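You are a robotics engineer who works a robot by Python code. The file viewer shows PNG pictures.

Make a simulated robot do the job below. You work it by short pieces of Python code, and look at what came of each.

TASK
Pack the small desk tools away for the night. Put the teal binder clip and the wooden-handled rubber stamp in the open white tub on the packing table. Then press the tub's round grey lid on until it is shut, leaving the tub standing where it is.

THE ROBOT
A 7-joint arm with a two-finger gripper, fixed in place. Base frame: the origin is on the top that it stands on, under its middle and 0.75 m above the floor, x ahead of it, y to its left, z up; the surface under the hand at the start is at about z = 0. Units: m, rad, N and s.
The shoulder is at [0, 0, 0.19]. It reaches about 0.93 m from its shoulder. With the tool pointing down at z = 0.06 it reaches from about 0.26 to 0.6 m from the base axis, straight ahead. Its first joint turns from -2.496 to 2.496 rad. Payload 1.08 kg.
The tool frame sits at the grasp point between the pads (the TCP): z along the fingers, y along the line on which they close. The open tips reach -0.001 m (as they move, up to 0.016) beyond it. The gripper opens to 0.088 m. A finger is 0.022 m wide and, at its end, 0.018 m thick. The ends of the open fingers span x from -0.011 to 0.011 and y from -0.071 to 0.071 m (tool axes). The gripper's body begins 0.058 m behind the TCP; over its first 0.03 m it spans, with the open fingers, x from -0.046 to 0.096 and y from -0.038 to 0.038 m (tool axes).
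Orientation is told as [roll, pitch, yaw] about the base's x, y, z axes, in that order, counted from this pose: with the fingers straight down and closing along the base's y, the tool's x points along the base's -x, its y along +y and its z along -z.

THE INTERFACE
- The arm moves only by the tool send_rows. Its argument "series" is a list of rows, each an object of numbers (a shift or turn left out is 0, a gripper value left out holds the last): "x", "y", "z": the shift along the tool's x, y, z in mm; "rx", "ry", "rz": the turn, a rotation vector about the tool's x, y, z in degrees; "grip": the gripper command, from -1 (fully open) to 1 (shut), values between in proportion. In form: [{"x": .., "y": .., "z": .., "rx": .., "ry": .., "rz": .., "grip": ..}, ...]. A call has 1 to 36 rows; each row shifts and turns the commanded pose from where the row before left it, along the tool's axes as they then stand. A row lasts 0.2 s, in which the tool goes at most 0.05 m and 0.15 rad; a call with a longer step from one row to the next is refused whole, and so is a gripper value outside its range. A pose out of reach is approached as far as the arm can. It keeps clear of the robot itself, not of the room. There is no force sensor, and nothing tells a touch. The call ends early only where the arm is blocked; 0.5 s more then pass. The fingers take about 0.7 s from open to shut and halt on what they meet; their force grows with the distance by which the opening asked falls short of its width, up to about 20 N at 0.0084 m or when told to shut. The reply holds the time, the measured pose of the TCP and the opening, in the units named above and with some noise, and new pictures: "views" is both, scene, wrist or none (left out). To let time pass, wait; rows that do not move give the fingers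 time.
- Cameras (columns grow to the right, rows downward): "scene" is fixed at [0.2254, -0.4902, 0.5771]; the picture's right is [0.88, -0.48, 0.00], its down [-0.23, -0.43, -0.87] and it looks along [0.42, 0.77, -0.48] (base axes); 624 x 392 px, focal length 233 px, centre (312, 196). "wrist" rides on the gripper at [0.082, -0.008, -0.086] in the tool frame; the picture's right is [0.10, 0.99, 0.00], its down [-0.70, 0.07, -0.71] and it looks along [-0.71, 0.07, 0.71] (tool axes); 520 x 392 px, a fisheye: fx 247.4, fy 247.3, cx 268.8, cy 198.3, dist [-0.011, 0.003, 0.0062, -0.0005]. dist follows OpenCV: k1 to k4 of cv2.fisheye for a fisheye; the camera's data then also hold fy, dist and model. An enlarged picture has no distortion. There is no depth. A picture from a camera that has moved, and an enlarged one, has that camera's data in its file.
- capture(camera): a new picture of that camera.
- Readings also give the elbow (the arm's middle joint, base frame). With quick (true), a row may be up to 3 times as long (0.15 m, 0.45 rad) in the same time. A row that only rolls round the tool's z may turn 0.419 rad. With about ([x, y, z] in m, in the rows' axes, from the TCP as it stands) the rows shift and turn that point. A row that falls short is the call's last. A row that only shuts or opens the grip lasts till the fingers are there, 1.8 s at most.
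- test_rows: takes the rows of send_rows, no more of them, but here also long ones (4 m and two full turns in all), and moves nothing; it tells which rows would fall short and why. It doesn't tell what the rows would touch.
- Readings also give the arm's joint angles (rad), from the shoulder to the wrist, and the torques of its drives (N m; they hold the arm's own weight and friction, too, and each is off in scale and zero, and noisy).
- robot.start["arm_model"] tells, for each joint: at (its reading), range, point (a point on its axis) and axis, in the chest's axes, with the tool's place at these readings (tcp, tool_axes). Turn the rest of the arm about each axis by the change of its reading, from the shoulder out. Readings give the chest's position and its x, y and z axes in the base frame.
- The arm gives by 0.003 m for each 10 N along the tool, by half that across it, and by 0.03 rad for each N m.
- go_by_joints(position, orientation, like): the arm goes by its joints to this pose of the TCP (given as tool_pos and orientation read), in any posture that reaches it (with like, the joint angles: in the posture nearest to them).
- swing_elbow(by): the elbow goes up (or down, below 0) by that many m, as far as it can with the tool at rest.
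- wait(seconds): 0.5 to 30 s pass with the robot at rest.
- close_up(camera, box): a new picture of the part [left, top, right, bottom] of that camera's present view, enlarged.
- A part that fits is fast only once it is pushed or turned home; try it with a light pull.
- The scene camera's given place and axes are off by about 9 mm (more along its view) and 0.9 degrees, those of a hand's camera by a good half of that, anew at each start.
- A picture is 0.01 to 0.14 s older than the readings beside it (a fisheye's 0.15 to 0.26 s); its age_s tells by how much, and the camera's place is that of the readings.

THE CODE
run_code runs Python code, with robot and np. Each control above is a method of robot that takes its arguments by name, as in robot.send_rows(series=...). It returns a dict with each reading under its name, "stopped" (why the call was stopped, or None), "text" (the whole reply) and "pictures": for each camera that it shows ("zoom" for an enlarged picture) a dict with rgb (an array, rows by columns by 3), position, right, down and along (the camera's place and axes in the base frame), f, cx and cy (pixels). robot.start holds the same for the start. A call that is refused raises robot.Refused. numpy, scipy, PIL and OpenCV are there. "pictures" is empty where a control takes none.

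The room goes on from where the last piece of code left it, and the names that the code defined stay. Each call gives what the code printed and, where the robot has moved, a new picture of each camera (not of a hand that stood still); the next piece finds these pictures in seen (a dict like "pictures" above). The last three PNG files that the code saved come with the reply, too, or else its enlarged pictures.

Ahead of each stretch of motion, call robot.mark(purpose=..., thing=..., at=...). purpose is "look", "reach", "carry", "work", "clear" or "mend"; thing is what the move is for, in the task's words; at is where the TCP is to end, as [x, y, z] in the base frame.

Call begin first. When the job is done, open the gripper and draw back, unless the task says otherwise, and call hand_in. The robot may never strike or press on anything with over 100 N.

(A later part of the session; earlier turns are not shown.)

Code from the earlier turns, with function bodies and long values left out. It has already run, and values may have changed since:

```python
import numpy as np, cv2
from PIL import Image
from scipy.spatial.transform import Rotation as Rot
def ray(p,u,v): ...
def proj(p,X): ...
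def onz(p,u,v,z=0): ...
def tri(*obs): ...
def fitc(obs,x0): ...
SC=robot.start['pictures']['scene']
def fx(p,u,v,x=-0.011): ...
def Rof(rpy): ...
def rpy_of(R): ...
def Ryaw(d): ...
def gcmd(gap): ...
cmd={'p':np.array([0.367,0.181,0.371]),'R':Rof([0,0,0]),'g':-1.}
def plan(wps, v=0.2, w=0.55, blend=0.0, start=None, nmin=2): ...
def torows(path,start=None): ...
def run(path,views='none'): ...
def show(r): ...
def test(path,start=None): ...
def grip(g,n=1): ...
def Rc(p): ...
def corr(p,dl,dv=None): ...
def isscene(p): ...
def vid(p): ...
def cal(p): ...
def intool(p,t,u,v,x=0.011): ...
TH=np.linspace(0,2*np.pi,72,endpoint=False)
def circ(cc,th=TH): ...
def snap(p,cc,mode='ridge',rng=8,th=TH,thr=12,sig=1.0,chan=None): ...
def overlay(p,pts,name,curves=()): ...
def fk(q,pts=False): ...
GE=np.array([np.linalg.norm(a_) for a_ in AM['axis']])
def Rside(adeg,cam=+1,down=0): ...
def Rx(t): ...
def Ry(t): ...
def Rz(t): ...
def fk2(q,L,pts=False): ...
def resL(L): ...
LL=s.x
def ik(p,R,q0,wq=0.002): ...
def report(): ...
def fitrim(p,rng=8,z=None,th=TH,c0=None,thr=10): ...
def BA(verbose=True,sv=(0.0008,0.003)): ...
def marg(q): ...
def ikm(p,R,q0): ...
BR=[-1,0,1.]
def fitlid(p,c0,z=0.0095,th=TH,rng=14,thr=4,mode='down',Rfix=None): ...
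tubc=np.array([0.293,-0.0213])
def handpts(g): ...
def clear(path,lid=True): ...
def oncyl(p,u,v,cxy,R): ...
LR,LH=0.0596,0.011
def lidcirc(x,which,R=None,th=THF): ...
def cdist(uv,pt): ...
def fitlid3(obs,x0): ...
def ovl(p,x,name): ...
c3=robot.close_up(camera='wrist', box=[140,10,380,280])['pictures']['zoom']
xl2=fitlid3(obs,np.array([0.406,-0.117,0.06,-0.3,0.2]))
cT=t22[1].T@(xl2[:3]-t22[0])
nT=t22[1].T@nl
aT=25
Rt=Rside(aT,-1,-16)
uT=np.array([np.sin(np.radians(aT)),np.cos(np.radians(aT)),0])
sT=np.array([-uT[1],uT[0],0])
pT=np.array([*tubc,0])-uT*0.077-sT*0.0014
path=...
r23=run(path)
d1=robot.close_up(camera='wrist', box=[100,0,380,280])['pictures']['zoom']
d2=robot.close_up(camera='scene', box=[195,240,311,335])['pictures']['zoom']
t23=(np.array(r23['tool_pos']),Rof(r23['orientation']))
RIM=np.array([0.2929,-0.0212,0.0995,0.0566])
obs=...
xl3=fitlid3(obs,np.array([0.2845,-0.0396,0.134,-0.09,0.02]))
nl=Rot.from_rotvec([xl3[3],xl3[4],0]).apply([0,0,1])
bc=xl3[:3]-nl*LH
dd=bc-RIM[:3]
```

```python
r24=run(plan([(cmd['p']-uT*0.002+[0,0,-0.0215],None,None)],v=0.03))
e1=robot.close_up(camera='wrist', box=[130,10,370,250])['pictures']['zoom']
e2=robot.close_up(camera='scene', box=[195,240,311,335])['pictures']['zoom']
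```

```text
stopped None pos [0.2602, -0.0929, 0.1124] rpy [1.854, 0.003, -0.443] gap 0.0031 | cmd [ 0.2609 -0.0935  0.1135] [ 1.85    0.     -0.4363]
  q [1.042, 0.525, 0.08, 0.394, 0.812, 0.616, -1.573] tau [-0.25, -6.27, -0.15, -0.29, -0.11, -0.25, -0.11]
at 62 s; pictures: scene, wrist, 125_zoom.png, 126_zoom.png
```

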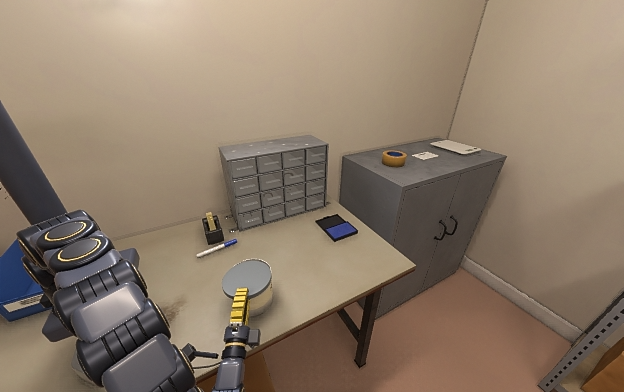

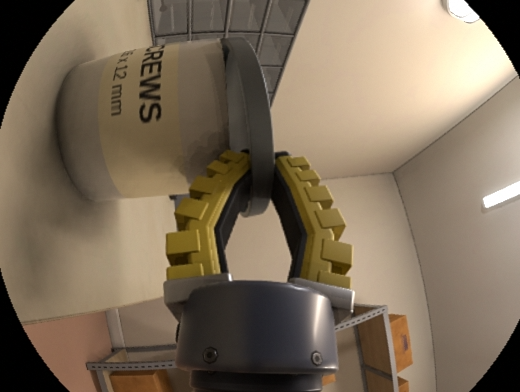

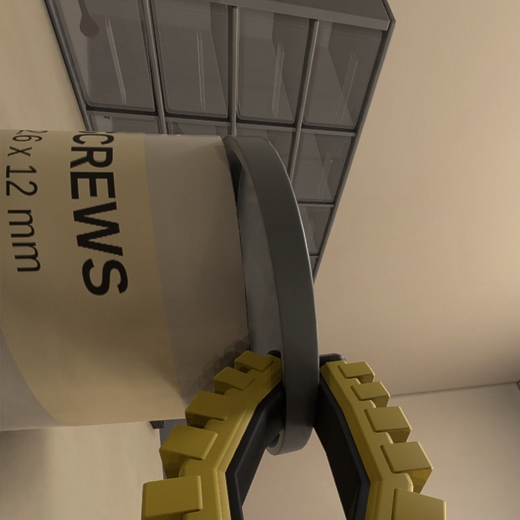

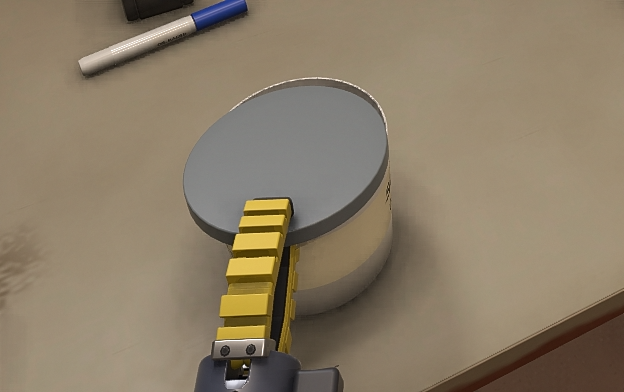

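```python
p0=cmd['p'].copy(); path=[(p0,Rt,gcmd(0.010))]
for k in range(1,8):
    f=k/7; s_=f*f*(3-2*f)
    path.append((p0-uT*0.002*s_+[0,0,-0.016*s_],Rside(aT,-1,-16+10*min(1,1.3*s_)),gcmd(0.010+0.027*f)))
robot.mark(purpose='clear',thing='round grey lid',at=[float(x) for x in path[-1][0]])
r25=run(path)
f1=robot.close_up(camera='wrist', box=[150,10,390,250])['pictures']['zoom']
f2=robot.close_up(camera='scene', box=[195,240,311,335])['pictures']['zoom']
```

```text
stopped None pos [0.259, -0.0942, 0.0959] rpy [1.675, -0.001, -0.436] gap 0.0388 | cmd [ 0.26   -0.0953  0.0975] [ 1.6755  0.     -0.4363]
  q [1.049, 0.497, 0.086, 0.412, 0.791, 0.555, -1.562] tau [0.04, -6.74, -0.2, 0.57, -0.04, 0.67, -0.03]
at 65 s; pictures: scene, wrist, 129_zoom.png, 130_zoom.png
```

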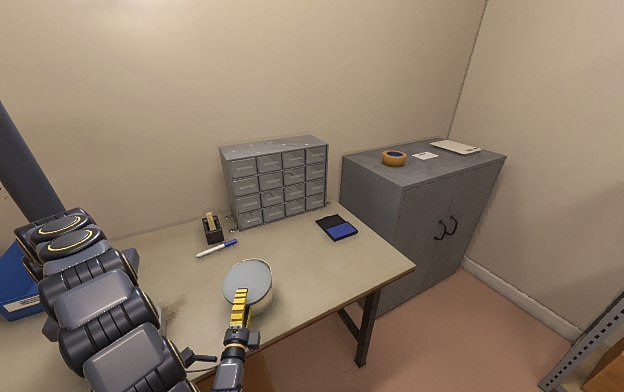

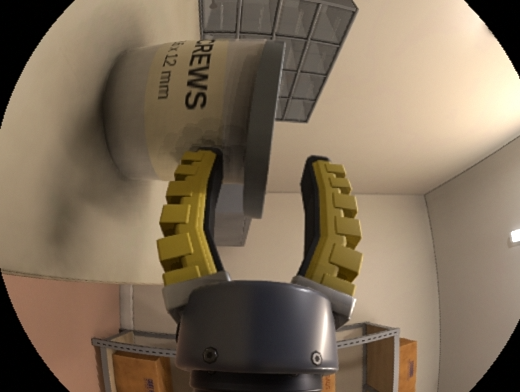

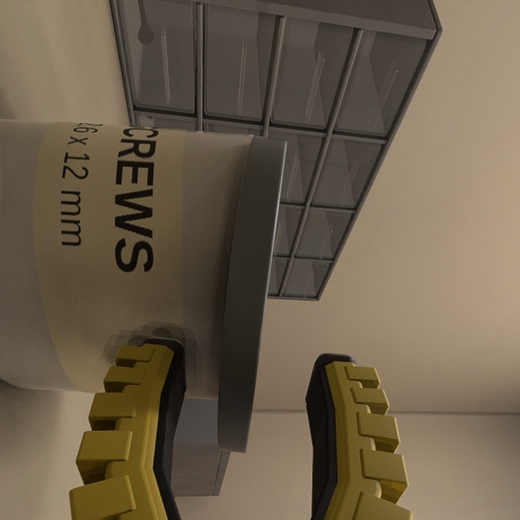

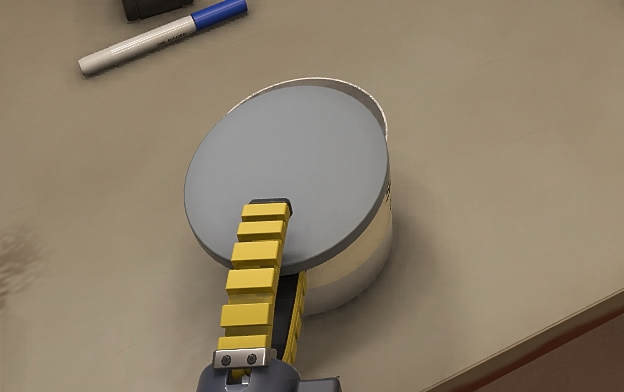

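```python
t25=(np.array(r25['tool_pos']),Rof(r25['orientation']))
def lidrep(x):
    nl=Rot.from_rotvec([x[3],x[4],0]).apply([0,0,1]); bc=x[:3]-nl*LH; dd=bc-RIM[:3]
    print('bottom centre: fwd %.4f side %.4f up %.4f | tilt fwd %.1f side %.1f'%(dd@uT,dd@sT,dd[2],np.degrees(nl@uT),np.degrees(nl@sT))); return nl
obs=[(f1,'top',[(287,145),(279,200),(266,280),(256,370),(248,445)]),(f1,'bot',[(251,142),(239,200),(226,280),(219,360),(219,440)]),
     (f2,'top',[(184,190),(200,140),(240,103),(300,85),(355,99),(386,145),(372,205),(325,250),(300,260),(215,248)]),(f2,'bot',[(300,271),(345,250),(375,213),(215,257)])]
xl4=fitlid3(obs,np.array([0.2845,-0.0396,0.108,0.15,-0.07])); nl=lidrep(xl4)
print('tub',fitrim(f2,c0=np.array([*RIM[:3],0.056]),th=np.radians(np.arange(0,140,4)),rng=5))
near=xl4[:3]-nl*LH/2-(uT-nl*(uT@nl))/np.linalg.norm(uT-nl*(uT@nl))*LR; print('near edge',near,(near-RIM[:3])@uT,'in tool',t25[1].T@(near-t25[0]))
for u,v in [(143,338),(183,345),(160,338),(115,348),(315,360),(350,357)]: print(u,v,intool(f1,t25,u,v))
overlay(f1,[],'o1.png',[lidcirc(xl4,'top',th=TH),lidcirc(xl4,'bot',th=TH),circ(RIM)]); overlay(f2,[],'o2.png',[lidcirc(xl4,'top',th=TH),lidcirc(xl4,'bot',th=TH),circ(RIM)])
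```

```text
top centre [ 0.2812 -0.0458  0.1071] normal [-0.0507 -0.1654  0.9849] tilt 10.0 rms 0.83 low 0.086
bottom centre: fwd -0.0253 side 0.0005 up -0.0032 | tilt fwd -9.8 side -1.4
tub (array([ 0.2927, -0.0213,  0.0561]), 32)
near edge [ 0.2565 -0.098   0.0915] -0.08497265818562423 in tool [ 0.0007 -0.0039 -0.0049]
143 338 [ 0.011  -0.0341  0.0116]
183 345 [ 0.011  -0.0211  0.0098]
160 338 [ 0.011  -0.0288  0.0125]
115 348 [ 0.011  -0.0411  0.0049]
315 360 [0.011  0.0216 0.0082]
350 357 [0.011  0.0338 0.0117]
at 65 s; pictures: o1.png, o2.png
```

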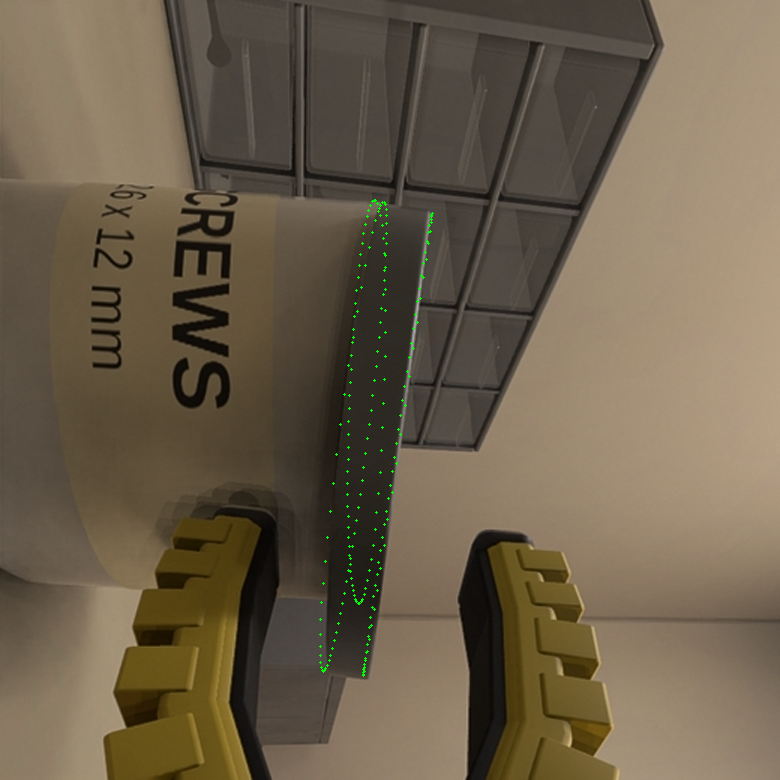

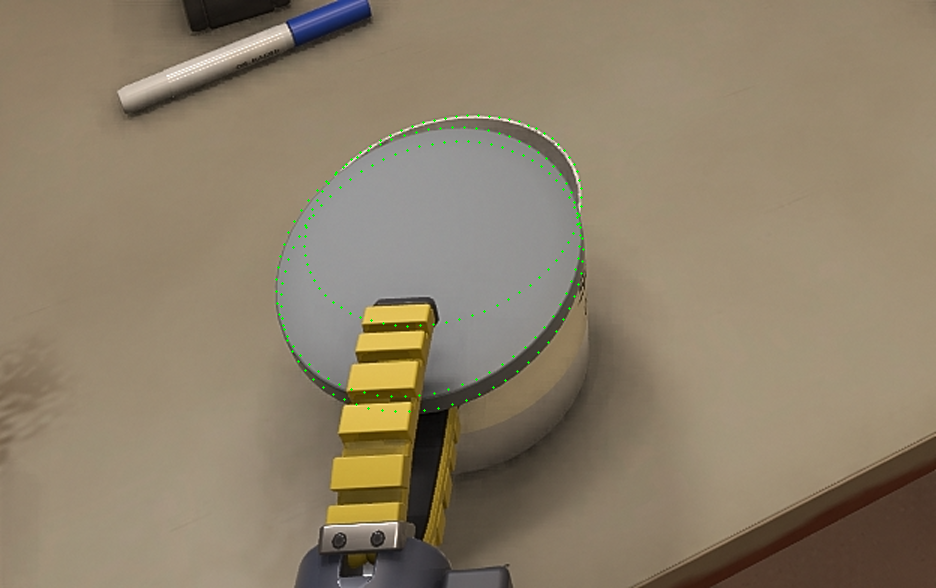

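```python
def TP(f,z,s=-0.0005): return np.array([RIM[0],RIM[1],0])+uT*f+sT*s+[0,0,z]
R_=Rside(aT,-1,0)
pa=plan([(TP(-0.108,0.099),Rside(aT,-1,-3),None),(TP(-0.108,0.125),R_,None),(TP(-0.103,0.125),None,None)],v=0.06,blend=0.005)
st_=dict(p=pa[-1][0],R=R_,g=cmd['g'])
pb=plan([(TP(-0.079,0.128),None,None)],v=0.02,start=st_)
test(pa+pb)
robot.mark(purpose='work',thing='round grey lid',at=[float(x) for x in TP(-0.074,0.128)])
r26=run(pa+pb)
h1=robot.close_up(camera='wrist', box=[130,10,370,250])['pictures']['zoom']
h2=robot.close_up(camera='scene', box=[195,240,311,335])['pictures']['zoom']
```

```text
every row is in reach
stopped None pos [0.2584, -0.0909, 0.1273] rpy [1.575, 0.005, -0.439] gap 0.0388 | cmd [ 0.26  -0.093  0.128] [ 1.5708 -0.     -0.4363]
  q [1.1, 0.433, 0.037, 0.459, 0.841, 0.52, -1.552] tau [-0.13, -6.22, -0.12, 0.28, 0.0, 0.62, -0.01]
at 69 s; pictures: scene, wrist, 134_zoom.png, 135_zoom.png
```

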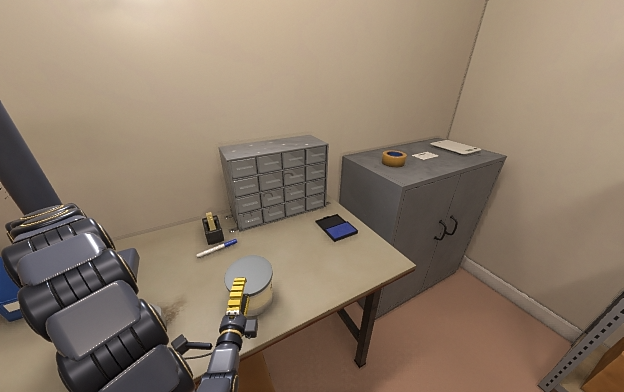

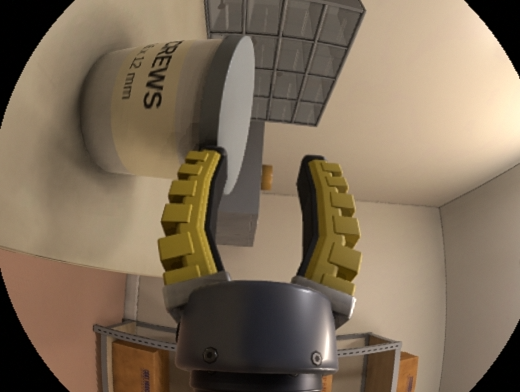

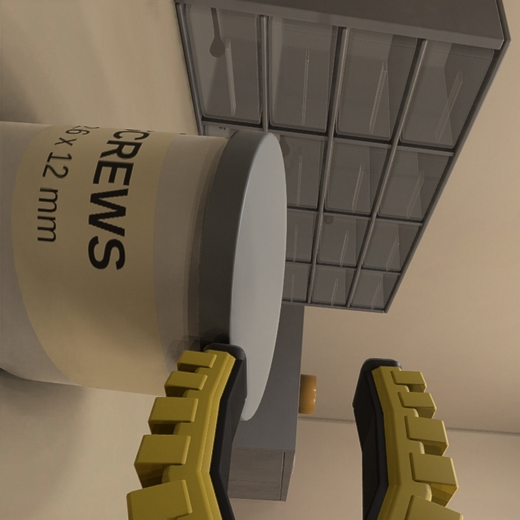

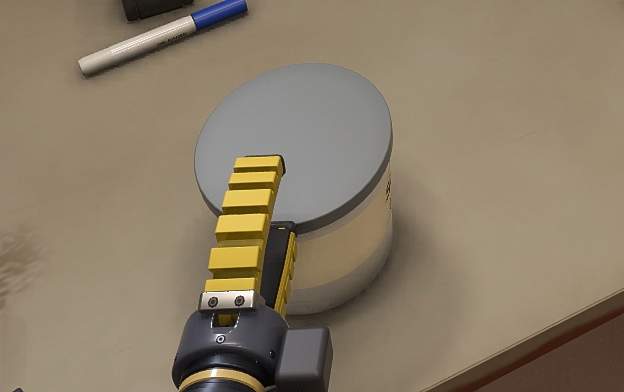

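```python
t26=(np.array(r26['tool_pos']),Rof(r26['orientation']))
obs=[(h1,'top',[(273,133),(286,170),(286,230),(279,310),(266,385),(247,420),(252,165),(238,230),(231,300)]),(h1,'bot',[(230,138),(214,175),(203,235),(199,300)]),
     (h2,'top',[(194,160),(210,114),(255,76),(315,63),(367,79),(392,122),(372,175),(325,212),(300,221),(212,205)]),(h2,'bot',[(302,232),(345,212),(378,178)])]
xl5=fitlid3(obs,np.array([0.291,-0.025,0.11,0.15,-0.07])); nl=lidrep(xl5)
print('tcp f,s',(t26[0]-RIM[:3])@uT,(t26[0]-RIM[:3])@sT)
overlay(h1,[],'o1.png',[lidcirc(xl5,'top',th=TH),lidcirc(xl5,'bot',th=TH),circ(RIM)]); overlay(h2,[],'o2.png',[lidcirc(xl5,'top',th=TH),lidcirc(xl5,'bot',th=TH),circ(RIM)])
def shift(pA,pB,box):
    A_=cv2.cvtColor(pA['rgb'],cv2.COLOR_RGB2GRAY).astype(np.float32); B_=cv2.cvtColor(pB['rgb'],cv2.COLOR_RGB2GRAY).astype(np.float32)
    l,t,r_,b_=box; m=cv2.matchTemplate(B_[t-10:b_+10,l-10:r_+10],A_[t:b_,l:r_],cv2.TM_CCOEFF_NORMED); j,i=np.unravel_index(m.argmax(),m.shape); return i-10,j-10,round(float(m.max()),2)
print('tub foot shift px',shift(d2,h2,(305,255,400,325)),shift(f2,h2,(320,275,400,325)))
```

```text
top centre [ 0.2905 -0.0254  0.109 ] normal [-0.0435 -0.1001  0.994 ] tilt 6.3 rms 0.8 low 0.0916
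bottom centre: fwd -0.0036 side 0.0004 up -0.0014 | tilt fwd -6.3 side -0.2
tcp f,s -0.07774998278650862 0.001811125809437652
tub foot shift px (np.int64(0), np.int64(-1), 0.98) (np.int64(0), np.int64(-2), 0.96)
at 69 s; pictures: o1.png, o2.png
```

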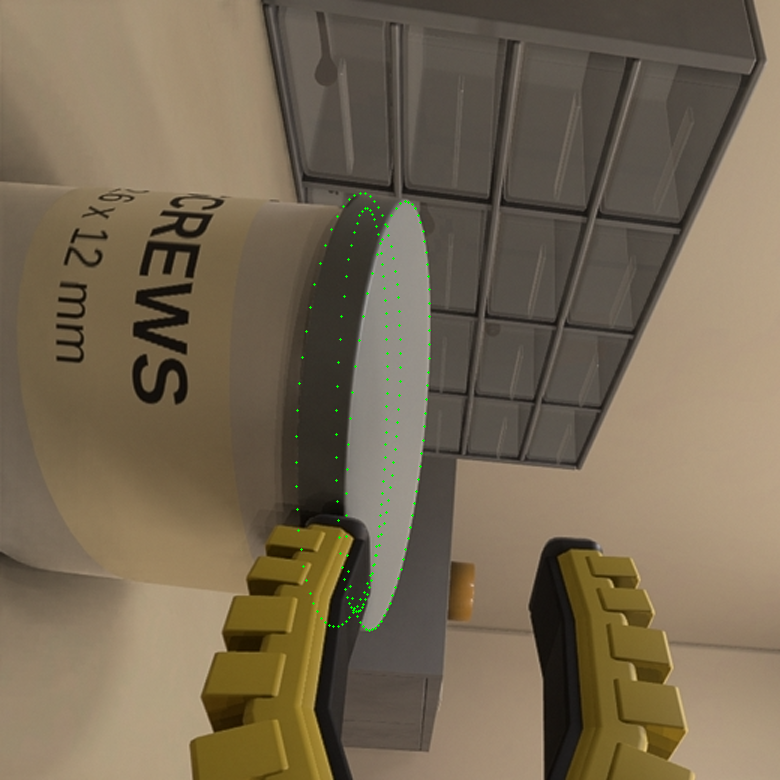

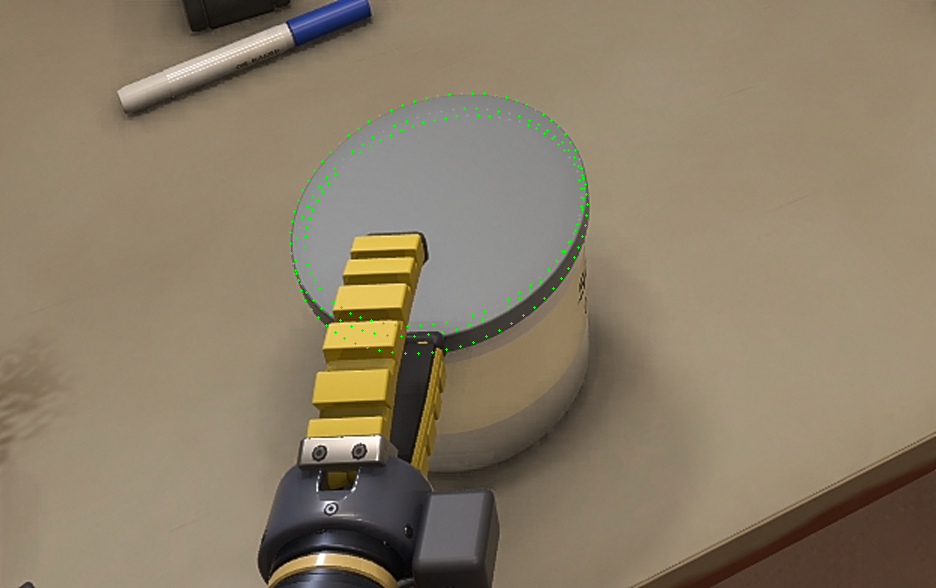

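```python
r27=run(plan([(TP(-0.0745,0.128),None,None)],v=0.01))
i1=robot.close_up(camera='wrist', box=[130,10,370,250])['pictures']['zoom']
i2=robot.close_up(camera='scene', box=[195,240,311,335])['pictures']['zoom']
print('tub foot shift px',shift(h2,i2,(320,275,400,325)), 'lid', shift(h2,i2,(300,50,400,130)))
```

```text
stopped None pos [0.261, -0.0881, 0.1274] rpy [1.575, 0.005, -0.439] gap 0.0388 | cmd [ 0.2619 -0.0889  0.128 ] [ 1.5708  0.     -0.4363]
  q [1.086, 0.433, 0.04, 0.463, 0.846, 0.517, -1.56] tau [-0.14, -6.53, -0.02, 0.45, 0.02, 0.7, -0.03]
tub foot shift px (np.int64(3), np.int64(-2), 0.97) lid (np.int64(2), np.int64(6), 0.51)
at 70 s; pictures: scene, wrist, 138_zoom.png, 139_zoom.png
```

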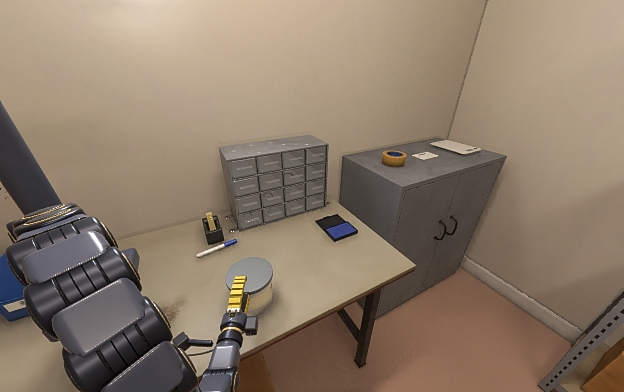

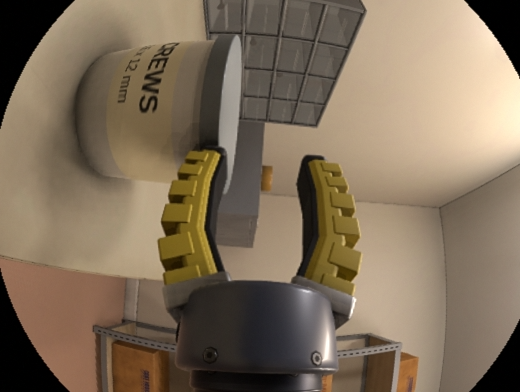

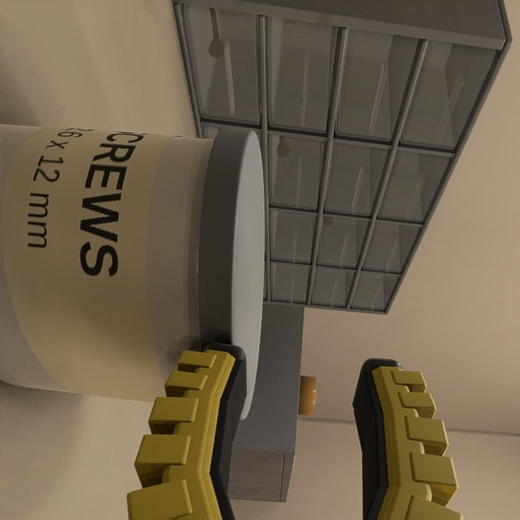

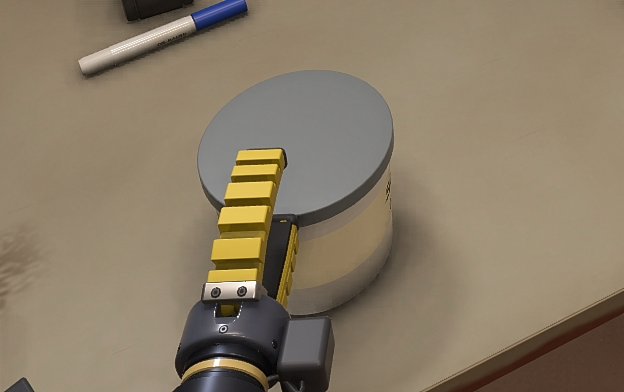

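```python
t27=(np.array(r27['tool_pos']),Rof(r27['orientation']))
obs=[(i1,'top',[(251,130),(262,170),(265,230),(262,300),(254,385),(244,420),(241,165),(234,230),(231,300)]),(i1,'bot',[(219,131),(208,175),(201,235),(199,300)]),
     (i2,'top',[(197,158),(215,114),(262,80),(320,69),(370,86),(394,127),(372,177),(325,207),(300,214),(215,199)]),(i2,'bot',[(303,225),(345,208),(380,177)])]
xl6=fitlid3(obs,np.array([0.293,-0.02,0.104,0.0,0.0])); nl=lidrep(xl6)
overlay(i1,[],'o1.png',[lidcirc(xl6,'top',th=TH),lidcirc(xl6,'bot',th=TH)]); overlay(i2,[],'o2.png',[lidcirc(xl6,'top',th=TH),lidcirc(xl6,'bot',th=TH)])
i3=robot.close_up(camera='wrist', box=[175,25,265,115])['pictures']['zoom']; Image.fromarray(i3['rgb']).save('o3.png')
```

```text
top centre [ 0.2928 -0.0199  0.1026] normal [ 0.0094 -0.0102  0.9999] tilt 0.8 rms 1.27 low 0.0908
bottom centre: fwd 0.0012 side 0.0008 up -0.0079 | tilt fwd -0.3 side -0.7
at 70 s; pictures: o1.png, o2.png, o3.png
```

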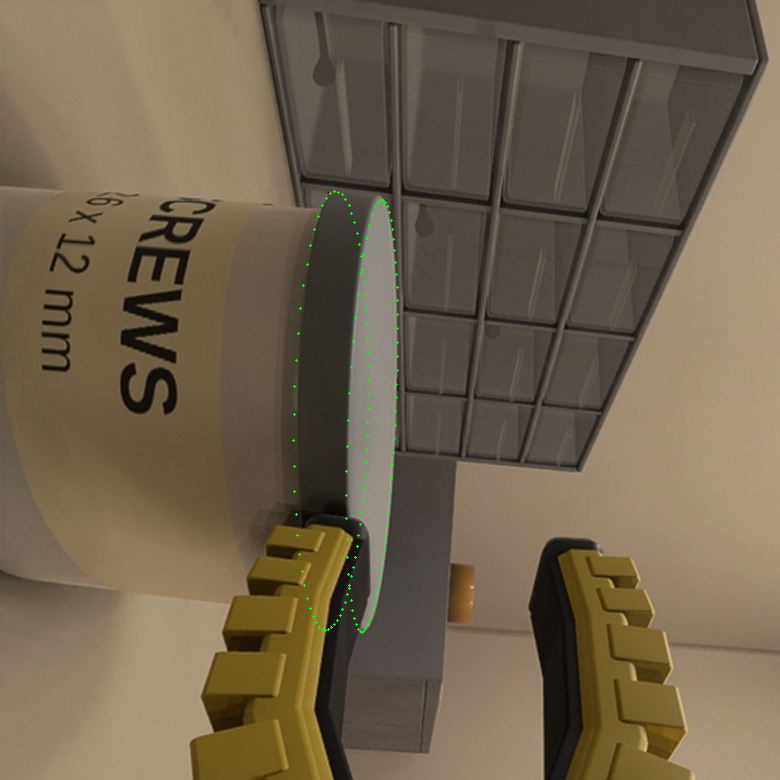

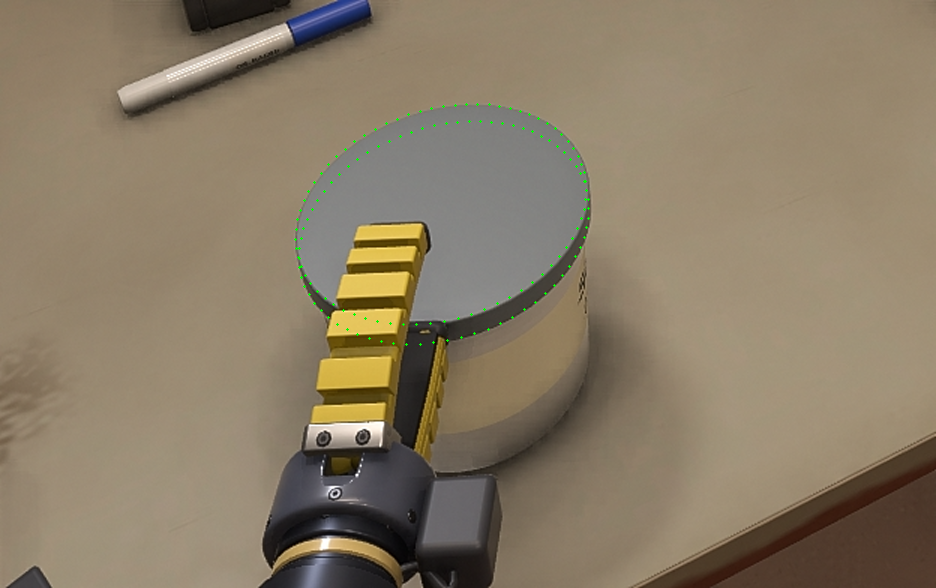

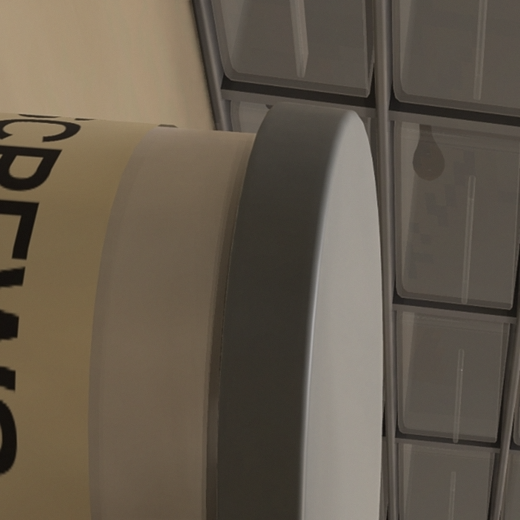

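```python
lc=np.array([0.2935,-0.020])
Rd=Ryaw(-aT)
wps=[(TP(-0.082,0.138),Rside(aT,-1,3),None),(TP(-0.07,0.165),Rside(aT,-1,25),gcmd(0.026)),([*lc,0.155],Rd,1.0),([*lc,0.126],None,None)]
path=plan(wps,v=0.07,w=0.55,blend=0.008); print(len(path)); print((clear(path)[:,1]*1000).round(0))
test(path+[(np.array([*lc,0.10]),Rd,1)])
robot.mark(purpose='reach',thing='round grey lid',at=[0.2935,-0.020,0.118])
r28=run(path)
j1=robot.close_up(camera='wrist', box=[130,40,400,290])['pictures']['zoom']
j2=robot.close_up(camera='scene', box=[195,230,311,325])['pictures']['zoom']
```

```text
20
[10. 17. 21. 24. 30. 35. 35. 35. 35. 36. 37. 39. 41. 41. 40. 39. 33. 20.
 13. 10.]
every row is in reach
stopped None pos [0.2937, -0.0196, 0.1245] rpy [0.005, 0.0, -0.442] gap 0.0 | cmd [ 0.2935 -0.02    0.126 ] [ 0.      0.     -0.4363]
  q [0.093, 0.155, -0.304, 0.602, 1.271, 0.188, -0.569] tau [-0.42, -6.23, 0.35, -1.01, -0.02, 0.14, -0.07]
at 74 s; pictures: scene, wrist, 144_zoom.png, 145_zoom.png
```

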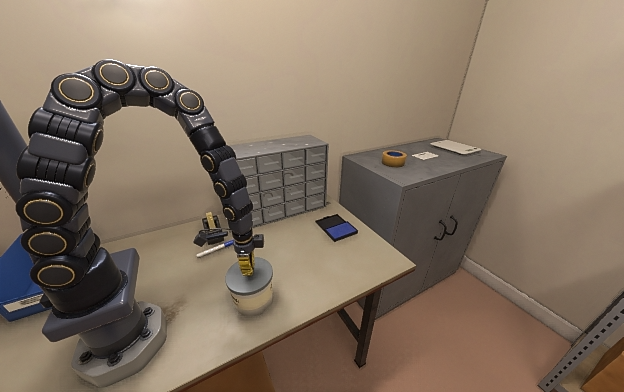

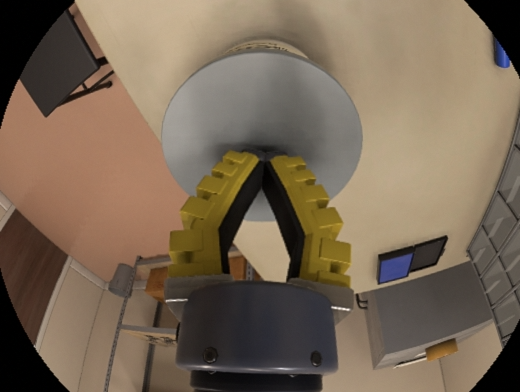

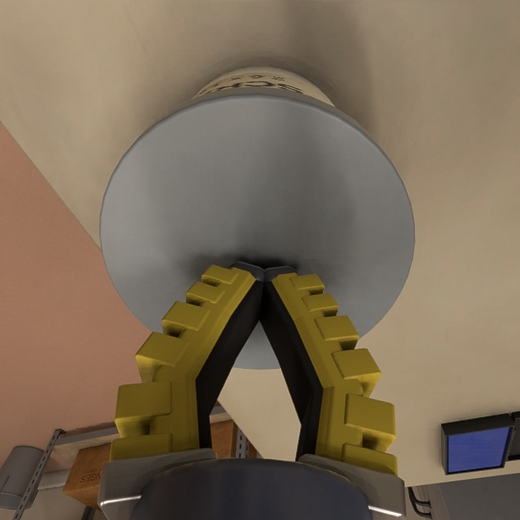

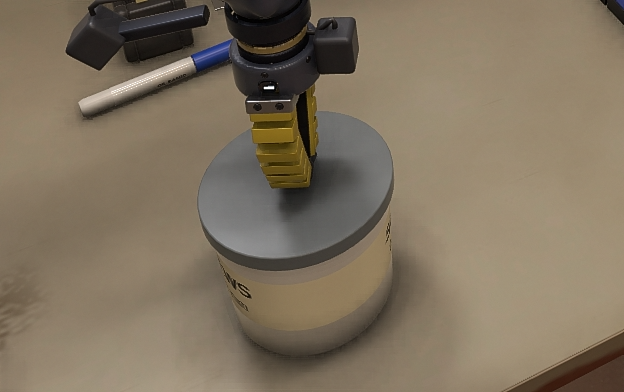

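```python
t28=(np.array(r28['tool_pos']),Rof(r28['orientation']))
x_,pts=fitlid(j1,lc,z=0.1022,rng=10); print(x_,len(pts),t28[1].T@(np.array([*x_[:2],0.1026])-t28[0]))
def force(r,r0):
    q=np.array(r['joint angles']); J=np.array([(fk2(q+1e-4*np.eye(7)[i],LL)[0]-fk2(q,LL)[0])/1e-4 for i in range(7)])/GE[:,None]
    dt=np.array(r['joint torques'])-np.array(r0['joint torques']); Jz=J[:,2]
    print('dtau',dt,'per-joint Fz',(-dt/Jz)[[1,2,3]].round(1),'lsq',round(float(-(Jz@dt)/(Jz@Jz)),1))
robot.mark(purpose='work',thing='round grey lid',at=[0.2935,-0.020,0.108])
r29=run(plan([([*lc,0.110],None,None)],v=0.015)); force(r29,r28)
j3=robot.close_up(camera='wrist', box=[130,40,400,290])['pictures']['zoom']
j4=robot.close_up(camera='scene', box=[195,230,311,325])['pictures']['zoom']
```

```text
[ 0.2921 -0.0197  0.0593] 61 [ 0.0014 -0.0009  0.0219]
stopped None pos [0.2932, -0.0189, 0.1169] rpy [0.006, -0.001, -0.442] gap 0.0 | cmd [ 0.2935 -0.02    0.11  ] [ 0.      0.     -0.4363]
  q [0.093, 0.166, -0.271, 0.604, 1.271, 0.166, -0.602] tau [0.6, 13.83, -0.28, 5.19, -0.06, -0.65, -0.1]
code59:7: RuntimeWarning: divide by zero encountered in divide
  print('dtau',dt,'per-joint Fz',(-dt/Jz)[[1,2,3]].round(1),'lsq',round(float(-(Jz@dt)/(Jz@Jz)),1))
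dtau [ 1.02 20.06 -0.63  6.2  -0.04 -0.79 -0.03] per-joint Fz [    71.5 -18884.2     72.1] lsq 71.3
at 76 s; pictures: scene, wrist, 148_zoom.png, 149_zoom.png
```

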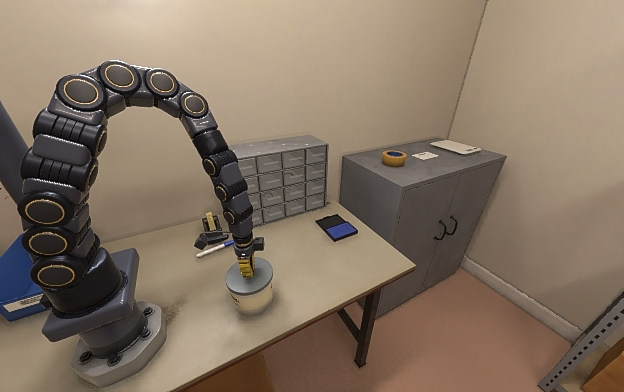

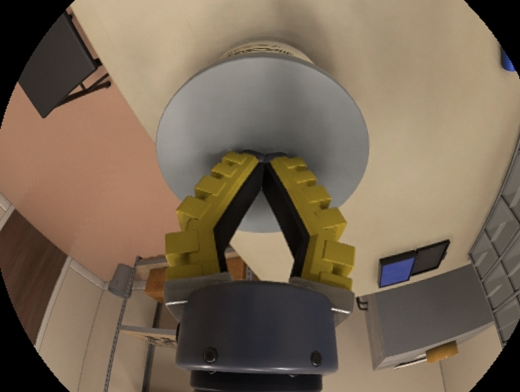

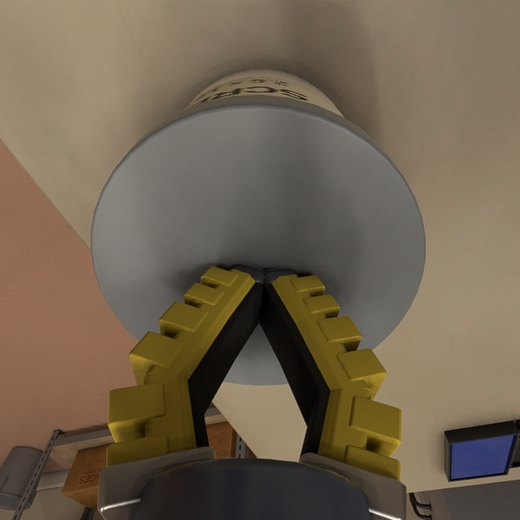

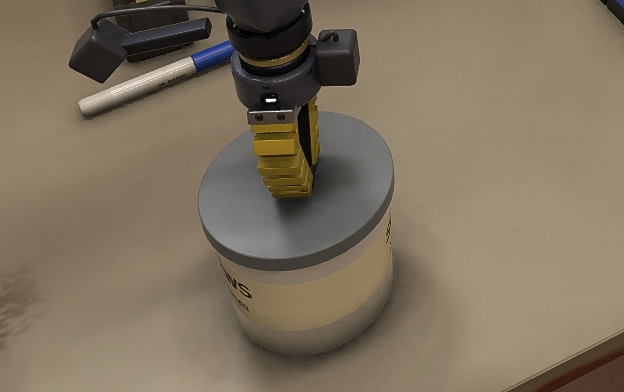

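```python
path=plan([([*lc,0.14],None,1.0),([0.305,-0.015,0.25],Ryaw(-15),-1.0)],v=0.12,blend=0.01)
test(path)
robot.mark(purpose='clear',thing='round grey lid',at=[0.305,-0.015,0.25])
r30=run(path)
k_1=robot.close_up(camera='scene', box=[195,230,311,325])['pictures']['zoom']
k_2=robot.close_up(camera='scene', box=[215,250,290,320])['pictures']['zoom']
k_3=robot.close_up(camera='wrist', box=[190,0,340,150])['pictures']['zoom']
for p in (j2,j4,k_1):
    x_,pts=fitlid(p,lc,z=0.1022,th=np.radians(np.r_[np.arange(-10,60,4),np.arange(130,180,4)]),rng=5,Rfix=0.0594); print(x_,len(pts))
def subshift(pA,pB,box):
    A_=cv2.cvtColor(pA['rgb'],cv2.COLOR_RGB2GRAY).astype(np.float32); B_=cv2.cvtColor(pB['rgb'],cv2.COLOR_RGB2GRAY).astype(np.float32)
    l,t,r_,b_=box; M=np.eye(2,3,dtype=np.float32); cc,M=cv2.findTransformECC(A_[t:b_,l:r_],B_[t:b_,l:r_],M,cv2.MOTION_TRANSLATION); return M[:,2].round(2),round(cc,3)
for p in (j4,k_1): print('lid edge',subshift(j2,p,(215,225,380,280)),'label',subshift(j2,p,(215,280,380,362)),'pen',subshift(j2,p,(70,70,190,125)))
```

```text
every row is in reach
stopped None pos [0.304, -0.0126, 0.2478] rpy [-0.005, 0.002, -0.266] gap 0.0882 | cmd [ 0.305 -0.015  0.25 ] [ 0.      0.     -0.2618]
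  q [0.25, 0.026, -0.506, 0.527, 1.114, 0.408, -0.461] tau [0.0, -4.55, 1.41, -1.12, -0.12, -0.02, -0.01]
[ 0.2932 -0.0201  0.0597] 31
[ 0.2933 -0.0201  0.0594] 31
[ 0.2932 -0.0202  0.0596] 31
lid edge (array([0.35, 0.25], dtype=float32), 0.976) label (array([ 0.42, -0.06], dtype=float32), 0.989) pen (array([-1.5 ,  0.78], dtype=float32), 0.905)
lid edge (array([0.73, 0.47], dtype=float32), 0.863) label (array([ 0.39, -0.11], dtype=float32), 0.99) pen (array([-0.01,  0.12], dtype=float32), 0.997)
at 78 s; pictures: scene, wrist, 153_zoom.png, 154_zoom.png, 155_zoom.png
```

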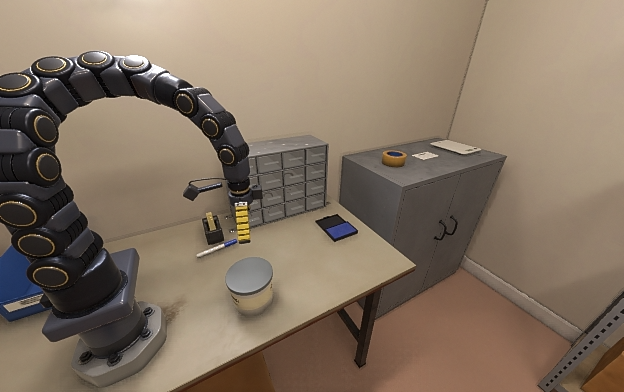

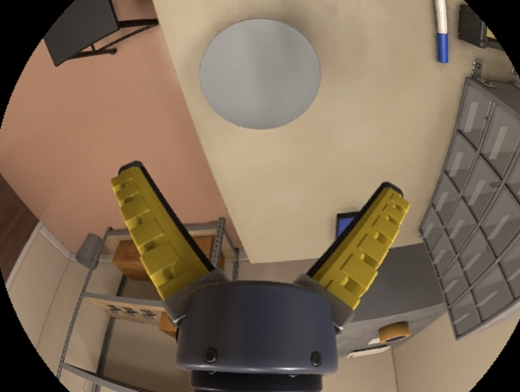

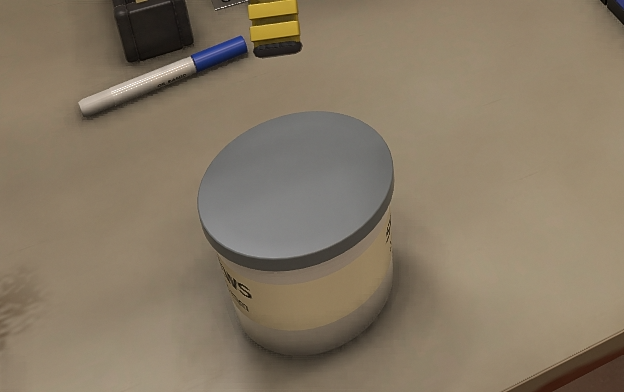

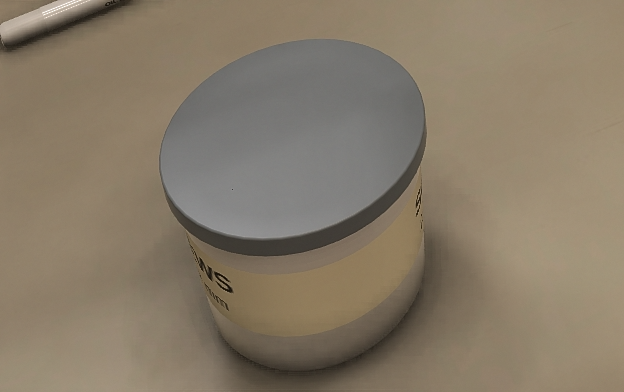

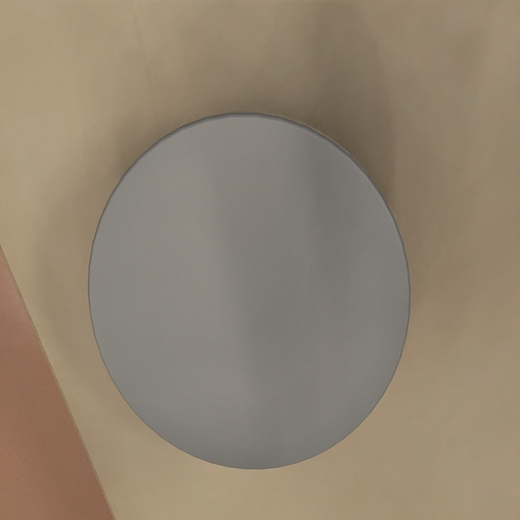

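```python
# skirt depth from the earlier views into the lid
for nm,p,x,pts in [('c3',c3,xl2,[(213,200),(213,230),(217,270)]),('d1',d1,xl3,[(274,225),(273,260),(277,300)])]:
    n=Rot.from_rotvec([x[3],x[4],0]).apply([0,0,1]); out=[]
    for u,v in pts:
        o,d=ray(cal(p),u,v); o_=o-x[:3]; op=o_-n*(n@o_); dp=d-n*(n@d)
        s_=max(np.roots([dp@dp,2*op@dp,op@op-0.057**2]).real); out.append(round(float(n@(o_+d*s_)),4))
    print(nm,'inner corner under the top face',out)
# final lid: edges snapped in the scene close-up
th=np.radians(np.arange(-10,170,5)); top=snap(k_2,np.array([0.2932,-0.0201,0.1024,0.0594]),mode='down',rng=5,th=th,thr=4,chan=BR)
th=np.radians(np.arange(215,325,5)); bot=snap(k_2,np.array([0.2932,-0.0201,0.0915,0.0596]),mode='up',rng=5,th=th,thr=8)
tpn=snap(k_2,np.array([0.2932,-0.0201,0.1024,0.0592]),mode='down',rng=5,th=th,thr=8)
pw=snap(k_3,np.array([0.2932,-0.0201,0.1024,0.0594]),mode='down',rng=14,thr=4,chan=BR)
xf=fitlid3([(k_2,'top',top+tpn),(k_2,'bot',bot),(k_3,'top',pw[::2])],np.array([0.2932,-0.0201,0.1024,0,0])); lidrep(xf)
overlay(k_2,top+bot+tpn,'o1.png',[circ([0.2932,-0.0201,0.0995,0.056])])
now=robot.capture(camera='scene')['pictures']['scene']
Image.fromarray(np.hstack([SC['rgb'][130:340,180:430],now['rgb'][130:340,180:430]])).resize((1500,630),Image.BICUBIC).save('o2.png')
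```

```text
c3 inner corner under the top face [0.0005, 0.0001, 0.0003]
d1 inner corner under the top face [-0.0019, -0.0024, -0.0019]
top centre [ 0.2934 -0.021   0.103 ] normal [ 0.0014 -0.0113  0.9999] tilt 0.7 rms 0.81 low 0.0913
bottom centre: fwd 0.0005 side -0.0003 up -0.0075 | tilt fwd -0.6 side -0.3
at 78 s; pictures: o1.png, o2.png
```

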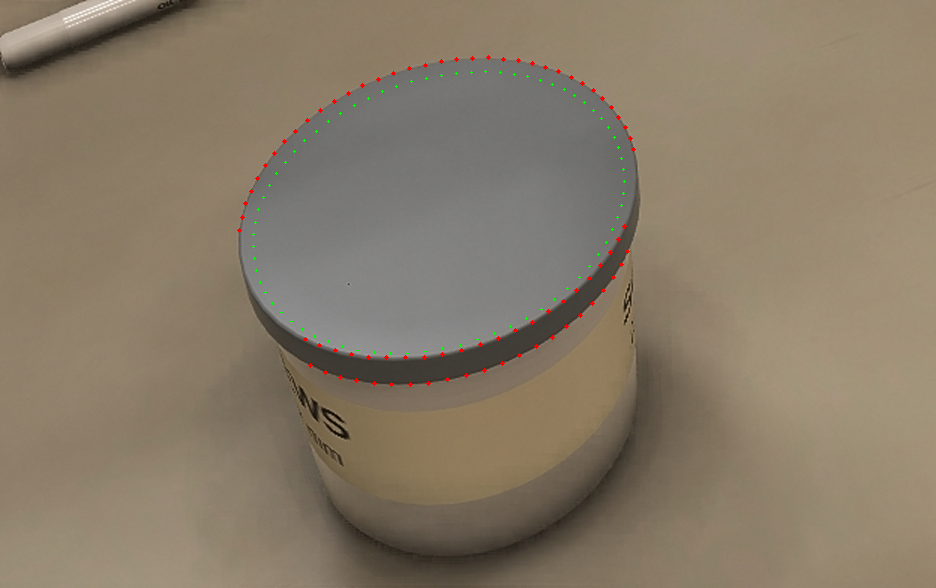

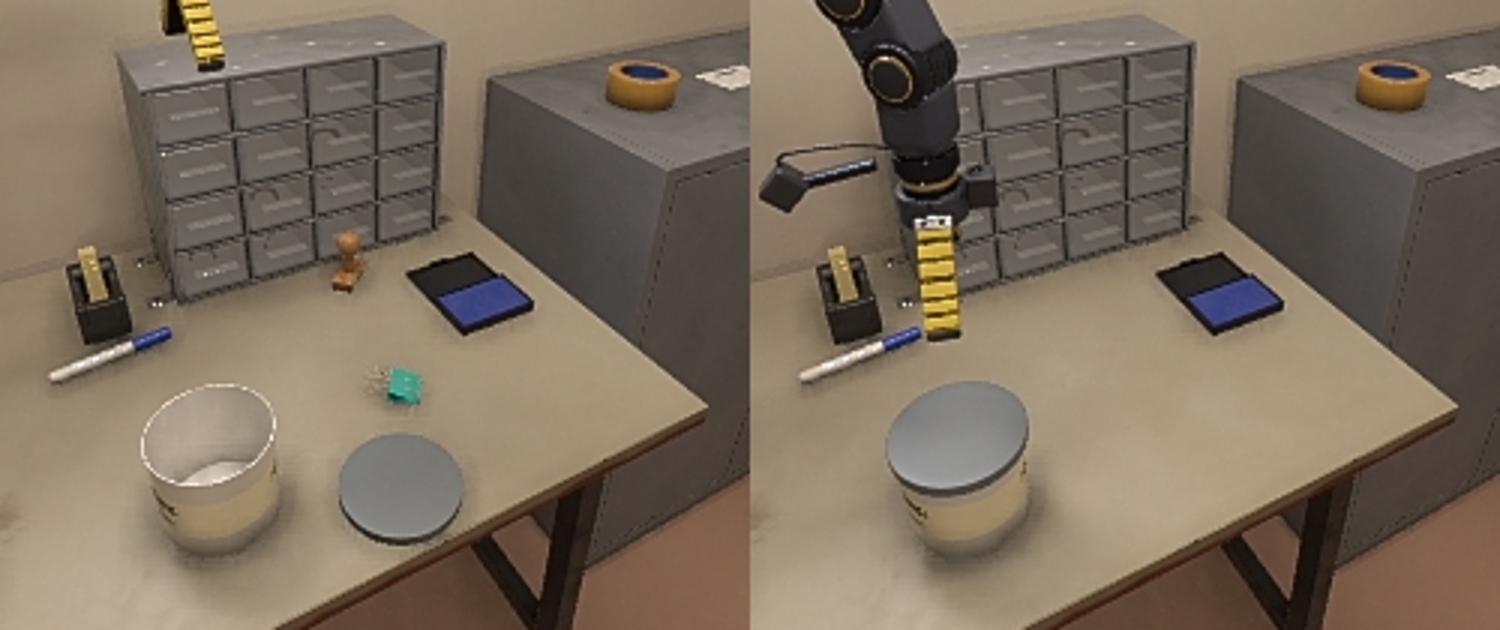

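Request:
hand_in()

```text
Handed in.
```

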